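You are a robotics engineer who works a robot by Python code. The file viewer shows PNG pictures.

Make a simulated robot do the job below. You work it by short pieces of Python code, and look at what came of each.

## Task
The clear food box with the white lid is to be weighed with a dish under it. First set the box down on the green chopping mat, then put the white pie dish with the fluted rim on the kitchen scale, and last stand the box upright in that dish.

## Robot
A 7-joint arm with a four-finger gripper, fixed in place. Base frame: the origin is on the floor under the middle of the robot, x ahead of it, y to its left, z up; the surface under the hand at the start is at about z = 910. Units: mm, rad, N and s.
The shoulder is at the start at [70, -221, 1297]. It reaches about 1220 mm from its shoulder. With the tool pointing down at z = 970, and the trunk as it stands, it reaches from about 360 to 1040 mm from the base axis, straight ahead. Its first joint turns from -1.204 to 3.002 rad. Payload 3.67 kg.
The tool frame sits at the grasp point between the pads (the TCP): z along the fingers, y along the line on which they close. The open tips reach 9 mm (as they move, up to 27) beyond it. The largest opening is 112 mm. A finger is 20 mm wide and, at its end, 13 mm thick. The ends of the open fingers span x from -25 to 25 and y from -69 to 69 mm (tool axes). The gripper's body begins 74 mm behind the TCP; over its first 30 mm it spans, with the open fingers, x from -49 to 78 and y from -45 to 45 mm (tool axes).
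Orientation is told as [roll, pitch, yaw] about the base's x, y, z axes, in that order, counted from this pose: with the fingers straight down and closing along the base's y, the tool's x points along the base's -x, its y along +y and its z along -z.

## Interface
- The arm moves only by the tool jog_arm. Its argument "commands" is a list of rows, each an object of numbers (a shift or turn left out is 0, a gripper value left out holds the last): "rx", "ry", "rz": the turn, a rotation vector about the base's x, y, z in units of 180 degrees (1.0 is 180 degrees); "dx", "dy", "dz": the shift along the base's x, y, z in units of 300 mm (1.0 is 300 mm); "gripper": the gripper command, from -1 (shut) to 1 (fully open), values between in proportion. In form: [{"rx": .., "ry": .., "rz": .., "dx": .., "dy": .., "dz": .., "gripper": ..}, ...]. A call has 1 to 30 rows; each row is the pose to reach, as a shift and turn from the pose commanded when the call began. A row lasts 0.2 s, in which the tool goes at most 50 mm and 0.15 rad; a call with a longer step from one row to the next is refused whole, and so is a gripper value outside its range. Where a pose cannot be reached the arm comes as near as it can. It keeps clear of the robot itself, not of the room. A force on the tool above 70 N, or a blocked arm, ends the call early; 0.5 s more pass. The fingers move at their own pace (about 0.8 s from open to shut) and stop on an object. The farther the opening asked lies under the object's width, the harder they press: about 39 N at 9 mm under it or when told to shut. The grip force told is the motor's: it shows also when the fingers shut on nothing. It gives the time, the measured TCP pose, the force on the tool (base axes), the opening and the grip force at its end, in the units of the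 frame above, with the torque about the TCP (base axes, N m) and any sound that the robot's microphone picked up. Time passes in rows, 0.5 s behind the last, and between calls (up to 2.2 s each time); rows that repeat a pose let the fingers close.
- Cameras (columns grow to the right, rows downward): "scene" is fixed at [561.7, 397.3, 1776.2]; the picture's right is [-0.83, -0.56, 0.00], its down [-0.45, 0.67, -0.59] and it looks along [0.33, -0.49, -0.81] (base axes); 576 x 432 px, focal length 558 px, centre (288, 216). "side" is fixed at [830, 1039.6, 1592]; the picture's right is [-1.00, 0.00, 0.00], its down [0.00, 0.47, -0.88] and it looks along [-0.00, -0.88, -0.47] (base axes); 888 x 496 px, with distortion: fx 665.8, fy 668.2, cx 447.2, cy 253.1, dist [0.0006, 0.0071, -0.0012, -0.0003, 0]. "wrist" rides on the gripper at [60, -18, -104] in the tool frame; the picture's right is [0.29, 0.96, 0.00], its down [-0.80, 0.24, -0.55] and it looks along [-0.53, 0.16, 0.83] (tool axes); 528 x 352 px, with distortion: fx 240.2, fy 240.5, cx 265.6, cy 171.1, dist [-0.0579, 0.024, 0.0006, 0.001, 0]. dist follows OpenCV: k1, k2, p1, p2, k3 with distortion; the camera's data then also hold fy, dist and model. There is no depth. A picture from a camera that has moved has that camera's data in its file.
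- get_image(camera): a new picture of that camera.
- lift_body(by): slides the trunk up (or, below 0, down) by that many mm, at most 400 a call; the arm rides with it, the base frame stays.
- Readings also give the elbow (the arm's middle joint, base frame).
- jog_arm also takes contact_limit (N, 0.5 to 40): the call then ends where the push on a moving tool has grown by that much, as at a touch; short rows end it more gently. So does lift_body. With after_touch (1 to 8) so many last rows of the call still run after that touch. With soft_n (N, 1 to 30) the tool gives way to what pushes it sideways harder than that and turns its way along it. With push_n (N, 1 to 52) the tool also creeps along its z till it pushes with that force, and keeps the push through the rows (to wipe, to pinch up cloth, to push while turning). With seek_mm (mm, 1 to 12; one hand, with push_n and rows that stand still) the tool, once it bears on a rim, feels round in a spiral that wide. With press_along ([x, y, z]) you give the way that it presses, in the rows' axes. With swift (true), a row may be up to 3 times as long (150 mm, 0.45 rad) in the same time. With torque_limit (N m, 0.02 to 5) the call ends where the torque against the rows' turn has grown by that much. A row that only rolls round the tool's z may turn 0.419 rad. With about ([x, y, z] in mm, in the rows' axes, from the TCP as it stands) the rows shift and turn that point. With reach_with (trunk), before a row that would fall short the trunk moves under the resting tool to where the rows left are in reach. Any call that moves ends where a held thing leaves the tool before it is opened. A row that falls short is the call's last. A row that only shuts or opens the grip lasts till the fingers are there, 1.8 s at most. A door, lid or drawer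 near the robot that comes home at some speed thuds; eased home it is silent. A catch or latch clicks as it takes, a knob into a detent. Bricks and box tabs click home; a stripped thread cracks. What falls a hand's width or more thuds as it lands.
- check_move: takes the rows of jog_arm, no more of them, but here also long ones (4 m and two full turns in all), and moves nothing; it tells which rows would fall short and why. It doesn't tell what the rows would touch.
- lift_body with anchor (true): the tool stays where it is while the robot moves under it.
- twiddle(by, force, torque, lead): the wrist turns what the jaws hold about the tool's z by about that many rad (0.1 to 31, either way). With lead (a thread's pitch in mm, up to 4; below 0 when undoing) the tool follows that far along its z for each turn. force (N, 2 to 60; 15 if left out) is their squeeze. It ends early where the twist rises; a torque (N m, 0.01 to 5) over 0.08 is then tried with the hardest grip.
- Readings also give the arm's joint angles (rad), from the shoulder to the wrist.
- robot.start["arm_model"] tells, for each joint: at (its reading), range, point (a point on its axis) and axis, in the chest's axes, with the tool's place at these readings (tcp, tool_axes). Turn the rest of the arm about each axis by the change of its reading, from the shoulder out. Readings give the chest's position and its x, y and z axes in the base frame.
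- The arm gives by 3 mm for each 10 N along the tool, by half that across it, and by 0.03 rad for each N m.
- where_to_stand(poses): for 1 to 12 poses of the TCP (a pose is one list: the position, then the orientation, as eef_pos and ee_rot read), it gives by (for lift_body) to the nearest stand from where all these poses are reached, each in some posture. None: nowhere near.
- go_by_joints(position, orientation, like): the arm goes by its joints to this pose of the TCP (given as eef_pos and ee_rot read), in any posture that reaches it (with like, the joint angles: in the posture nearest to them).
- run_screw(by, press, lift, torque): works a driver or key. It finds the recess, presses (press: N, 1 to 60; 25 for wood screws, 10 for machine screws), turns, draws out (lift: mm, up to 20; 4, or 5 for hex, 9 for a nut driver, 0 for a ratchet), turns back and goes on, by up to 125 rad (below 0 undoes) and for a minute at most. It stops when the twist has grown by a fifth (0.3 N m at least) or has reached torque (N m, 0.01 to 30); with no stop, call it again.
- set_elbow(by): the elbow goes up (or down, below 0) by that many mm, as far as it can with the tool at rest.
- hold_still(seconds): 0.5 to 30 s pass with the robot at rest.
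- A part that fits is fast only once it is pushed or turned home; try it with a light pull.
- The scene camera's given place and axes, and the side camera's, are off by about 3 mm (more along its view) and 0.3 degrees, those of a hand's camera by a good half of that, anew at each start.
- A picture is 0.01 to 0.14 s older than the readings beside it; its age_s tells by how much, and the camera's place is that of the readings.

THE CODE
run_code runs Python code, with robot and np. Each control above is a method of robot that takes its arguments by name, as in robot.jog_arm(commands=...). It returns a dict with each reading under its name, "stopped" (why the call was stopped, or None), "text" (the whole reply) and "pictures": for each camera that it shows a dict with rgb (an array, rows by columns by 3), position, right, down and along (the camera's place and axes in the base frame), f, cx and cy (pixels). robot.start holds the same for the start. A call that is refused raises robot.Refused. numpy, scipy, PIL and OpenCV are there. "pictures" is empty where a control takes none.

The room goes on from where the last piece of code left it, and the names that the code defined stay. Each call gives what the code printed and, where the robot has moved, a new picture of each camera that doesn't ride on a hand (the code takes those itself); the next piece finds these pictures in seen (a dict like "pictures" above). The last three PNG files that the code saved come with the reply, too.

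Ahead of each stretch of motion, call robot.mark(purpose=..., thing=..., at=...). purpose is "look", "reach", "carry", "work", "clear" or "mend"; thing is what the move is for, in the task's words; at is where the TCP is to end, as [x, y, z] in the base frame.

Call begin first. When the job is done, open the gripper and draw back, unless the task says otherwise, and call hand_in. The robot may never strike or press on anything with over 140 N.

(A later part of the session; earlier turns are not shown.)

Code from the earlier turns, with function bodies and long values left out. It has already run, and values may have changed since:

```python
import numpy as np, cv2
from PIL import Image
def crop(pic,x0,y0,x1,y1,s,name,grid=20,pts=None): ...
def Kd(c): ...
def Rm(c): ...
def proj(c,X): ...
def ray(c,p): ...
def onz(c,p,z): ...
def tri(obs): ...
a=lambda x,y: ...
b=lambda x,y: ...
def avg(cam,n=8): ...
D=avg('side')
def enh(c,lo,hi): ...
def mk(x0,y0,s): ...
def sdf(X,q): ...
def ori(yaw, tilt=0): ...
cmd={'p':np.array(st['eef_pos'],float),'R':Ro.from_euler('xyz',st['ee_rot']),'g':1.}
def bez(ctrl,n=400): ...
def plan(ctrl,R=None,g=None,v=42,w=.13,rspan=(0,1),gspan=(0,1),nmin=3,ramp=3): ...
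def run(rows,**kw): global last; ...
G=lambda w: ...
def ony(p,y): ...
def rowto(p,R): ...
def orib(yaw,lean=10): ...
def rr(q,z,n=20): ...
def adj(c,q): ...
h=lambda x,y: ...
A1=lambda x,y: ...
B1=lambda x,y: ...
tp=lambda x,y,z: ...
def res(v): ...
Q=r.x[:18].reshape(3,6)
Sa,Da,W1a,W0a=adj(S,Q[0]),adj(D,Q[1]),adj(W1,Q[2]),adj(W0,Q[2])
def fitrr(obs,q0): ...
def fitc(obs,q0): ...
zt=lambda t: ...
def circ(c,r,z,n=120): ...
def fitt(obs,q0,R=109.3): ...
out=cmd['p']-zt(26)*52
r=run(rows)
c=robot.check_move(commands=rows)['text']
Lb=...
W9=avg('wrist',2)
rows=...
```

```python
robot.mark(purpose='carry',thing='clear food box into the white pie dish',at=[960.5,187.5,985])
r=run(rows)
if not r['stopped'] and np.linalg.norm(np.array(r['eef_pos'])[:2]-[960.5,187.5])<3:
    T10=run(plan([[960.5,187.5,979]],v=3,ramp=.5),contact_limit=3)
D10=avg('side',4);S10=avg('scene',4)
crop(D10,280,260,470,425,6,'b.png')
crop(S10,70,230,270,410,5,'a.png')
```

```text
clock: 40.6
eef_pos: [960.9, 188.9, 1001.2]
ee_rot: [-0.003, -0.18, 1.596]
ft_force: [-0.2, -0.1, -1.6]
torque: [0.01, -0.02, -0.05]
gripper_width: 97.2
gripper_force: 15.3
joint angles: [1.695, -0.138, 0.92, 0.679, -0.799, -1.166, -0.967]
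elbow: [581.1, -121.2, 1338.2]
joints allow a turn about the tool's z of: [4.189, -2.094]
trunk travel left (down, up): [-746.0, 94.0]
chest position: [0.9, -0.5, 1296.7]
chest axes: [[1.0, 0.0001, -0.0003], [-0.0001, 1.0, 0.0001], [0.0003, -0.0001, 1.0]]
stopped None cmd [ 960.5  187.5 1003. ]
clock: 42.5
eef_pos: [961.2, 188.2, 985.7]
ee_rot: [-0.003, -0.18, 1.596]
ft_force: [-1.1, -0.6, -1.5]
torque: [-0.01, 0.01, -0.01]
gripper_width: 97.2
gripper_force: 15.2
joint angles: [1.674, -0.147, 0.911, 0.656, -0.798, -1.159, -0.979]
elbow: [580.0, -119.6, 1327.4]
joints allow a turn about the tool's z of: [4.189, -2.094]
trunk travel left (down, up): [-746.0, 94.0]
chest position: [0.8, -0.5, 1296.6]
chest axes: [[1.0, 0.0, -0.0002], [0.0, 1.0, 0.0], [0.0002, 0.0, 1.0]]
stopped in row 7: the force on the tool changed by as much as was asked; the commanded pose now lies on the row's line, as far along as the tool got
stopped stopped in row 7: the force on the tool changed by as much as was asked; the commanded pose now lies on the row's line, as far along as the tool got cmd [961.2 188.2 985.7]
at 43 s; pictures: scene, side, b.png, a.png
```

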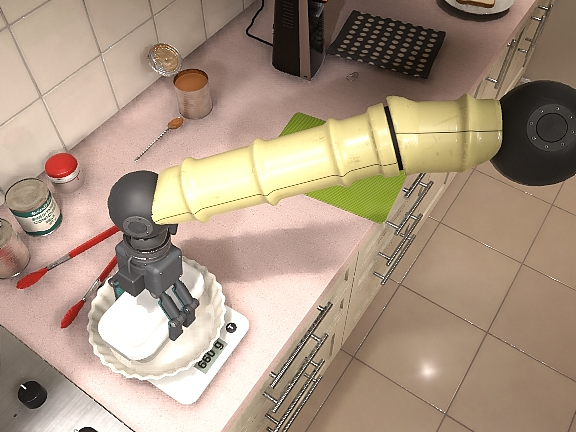

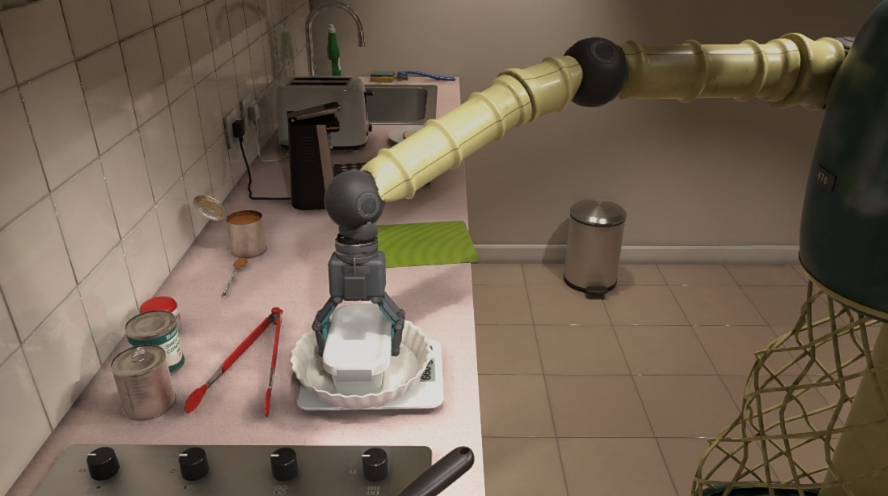

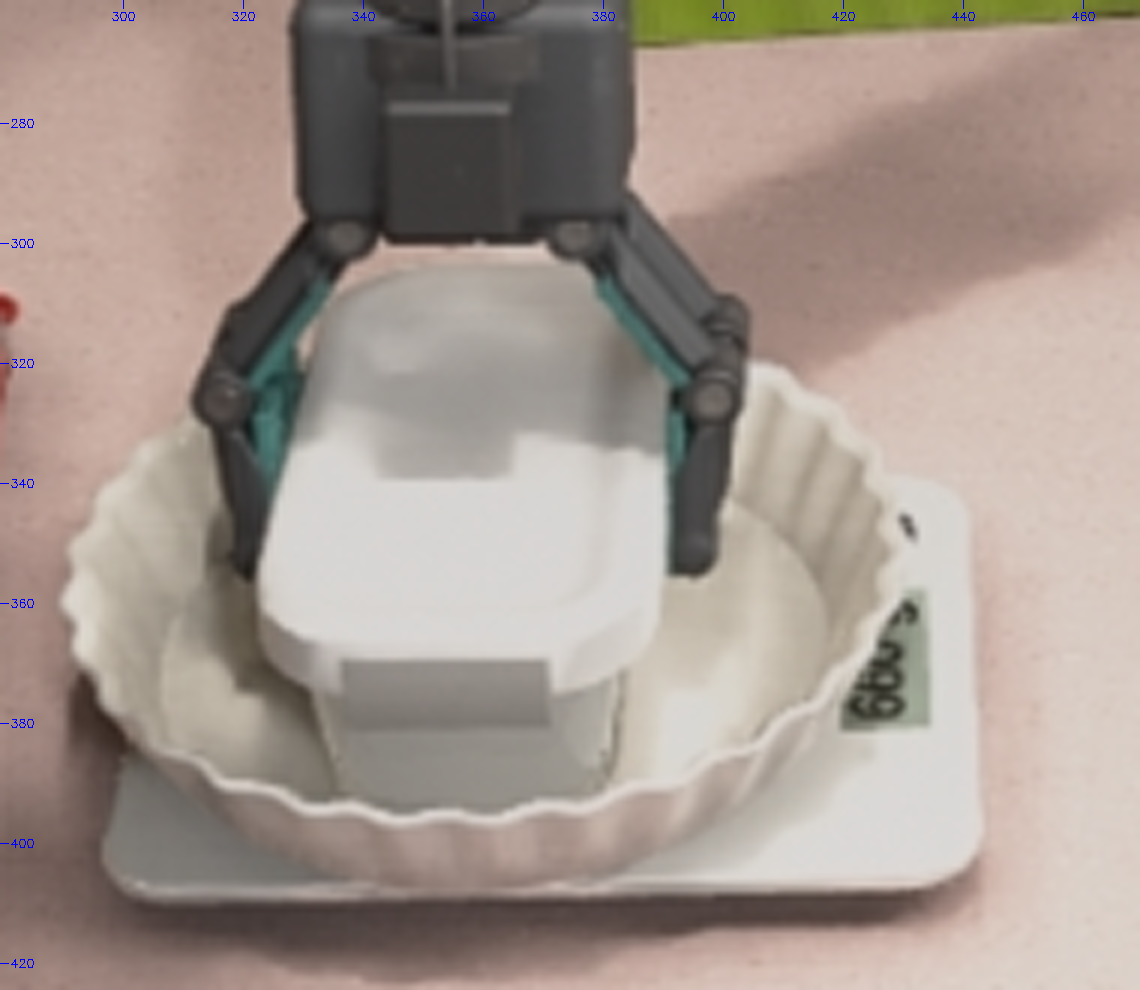

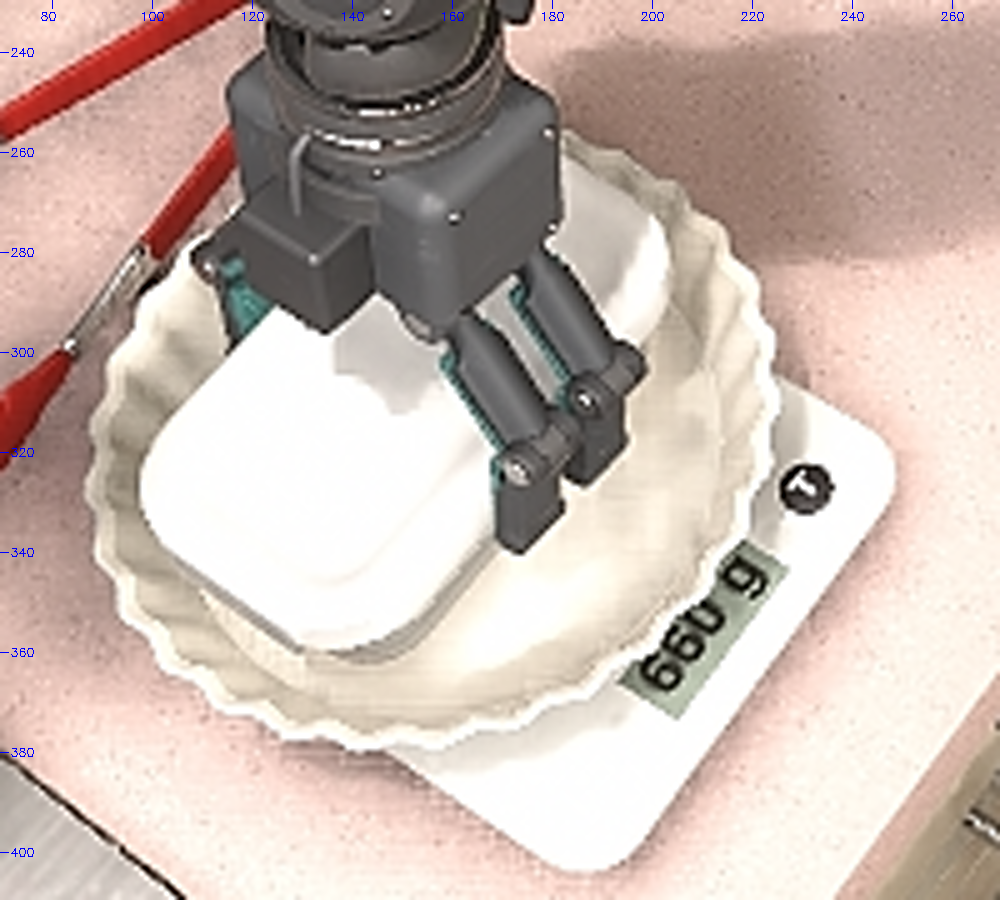

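```python
end=[910,90,1140]
robot.mark(purpose='clear',thing='clear food box in the white pie dish',at=end)
rows=[dict(gripper=1.)]+plan([[961,186,1060],[961,180,1090],[958,170,1115],end],v=32,ramp=3)
c=robot.check_move(commands=rows)['text'];print(c)
if 'every row' in c: run(rows)
D11=avg('side',4);S11=avg('scene',4)
crop(D11,280,260,470,425,6,'b.png')
crop(S11,70,230,270,410,5,'a.png')
d=np.clip(np.abs(D11['rgb']-D['rgb'])*3,0,255).astype(np.uint8);Image.fromarray(d).save('c.png')
```

```text
every row is in reach
clock: 45.3
eef_pos: [910.8, 88.9, 1142.4]
ee_rot: [-0.006, -0.179, 1.593]
ft_force: [0.2, -0.4, -0.1]
torque: [0.02, 0.02, 0.02]
gripper_width: 111.9
gripper_force: 0.1
joint angles: [1.974, 0.117, 0.925, 1.126, -0.785, -1.145, -0.871]
elbow: [558.6, -251.6, 1482.6]
joints allow a turn about the tool's z of: [4.363, -2.269]
trunk travel left (down, up): [-746.0, 94.0]
chest position: [1.0, -0.9, 1296.5]
chest axes: [[1.0, 0.0001, -0.0004], [-0.0001, 1.0, 0.0004], [0.0004, -0.0004, 1.0]]
stopped None cmd [ 910.   90. 1140.]
at 45 s; pictures: scene, side, b.png, a.png, c.png
```

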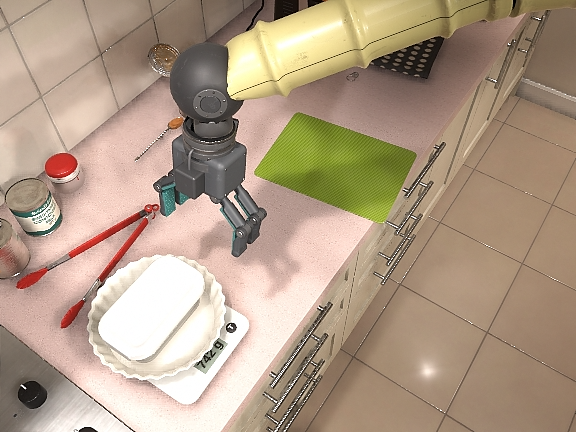

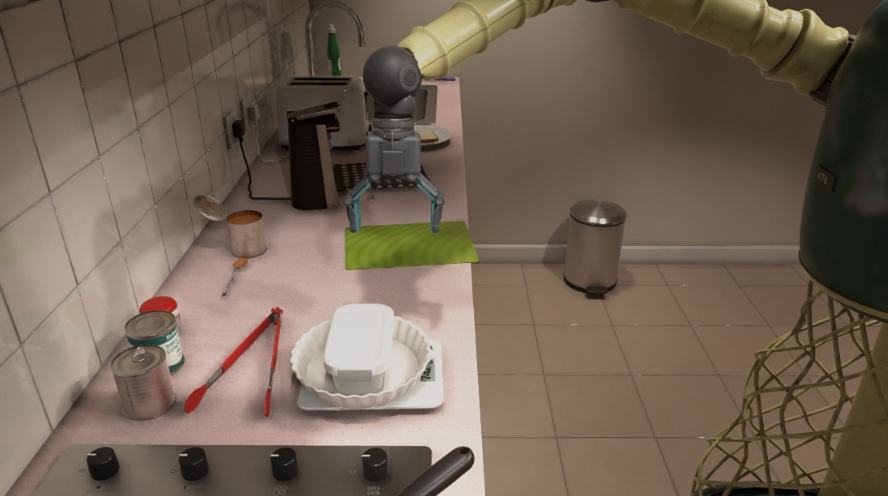

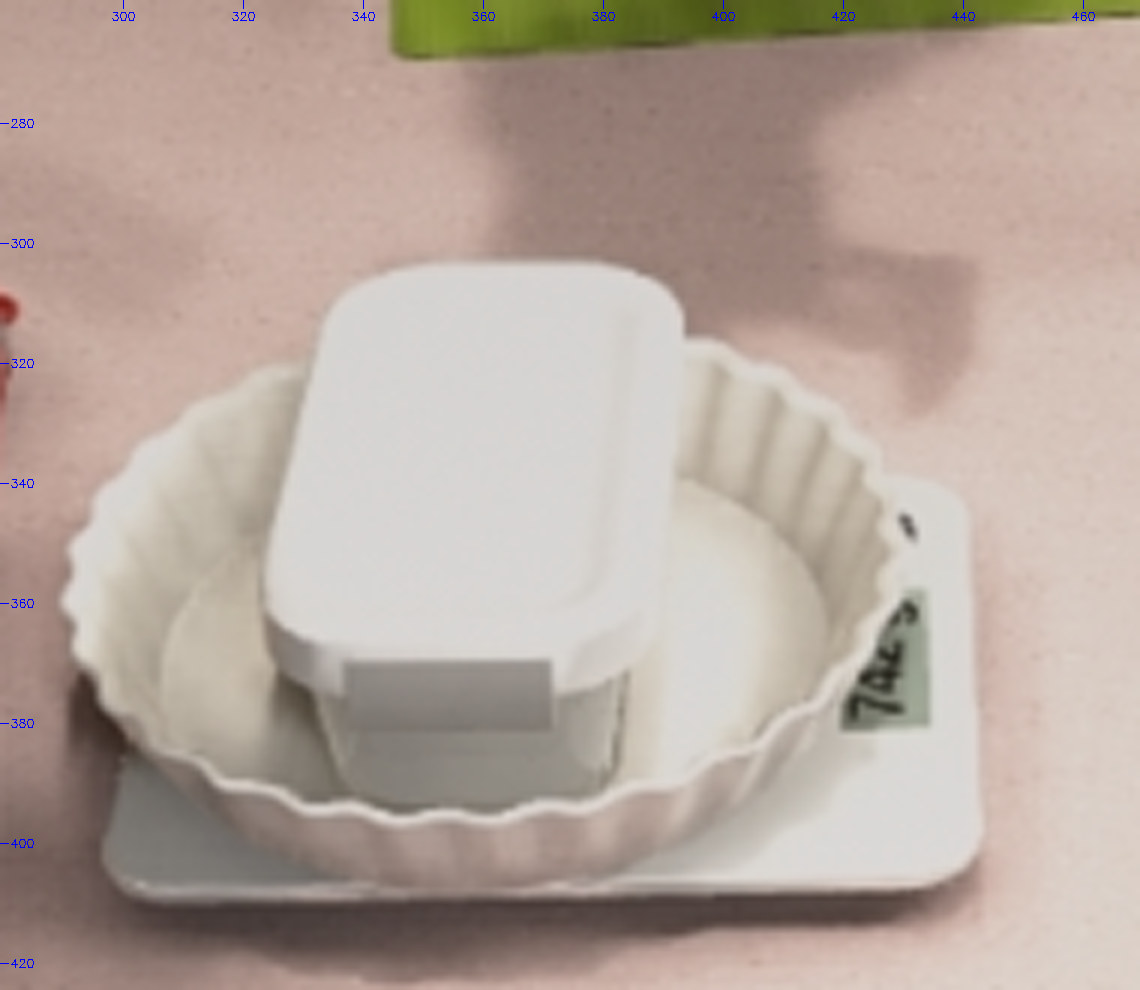

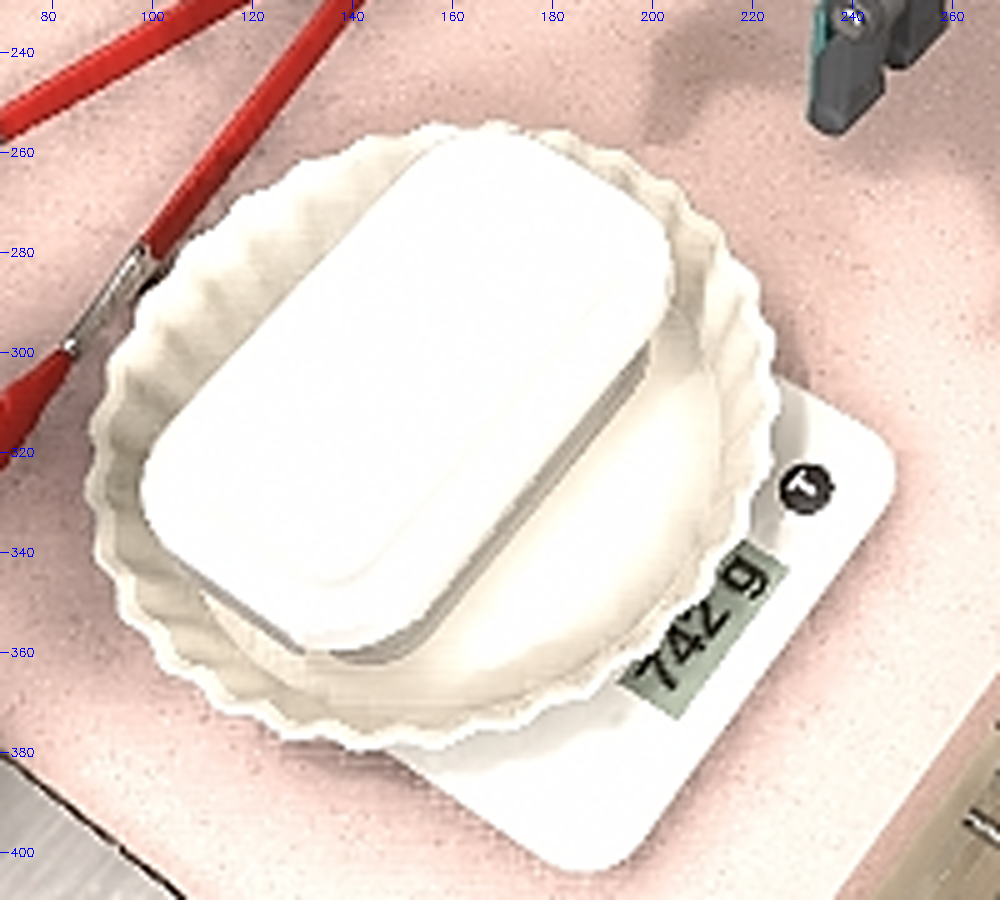

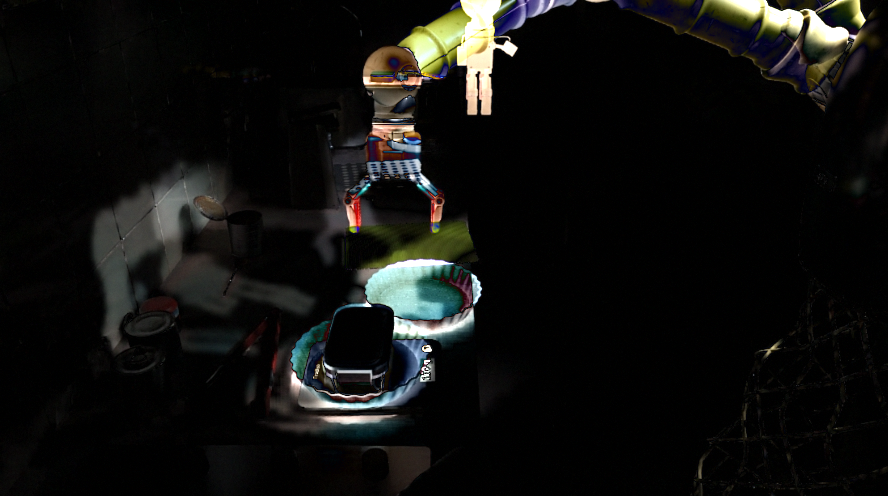

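Request:
hand_in()

```text
Handed in.
```

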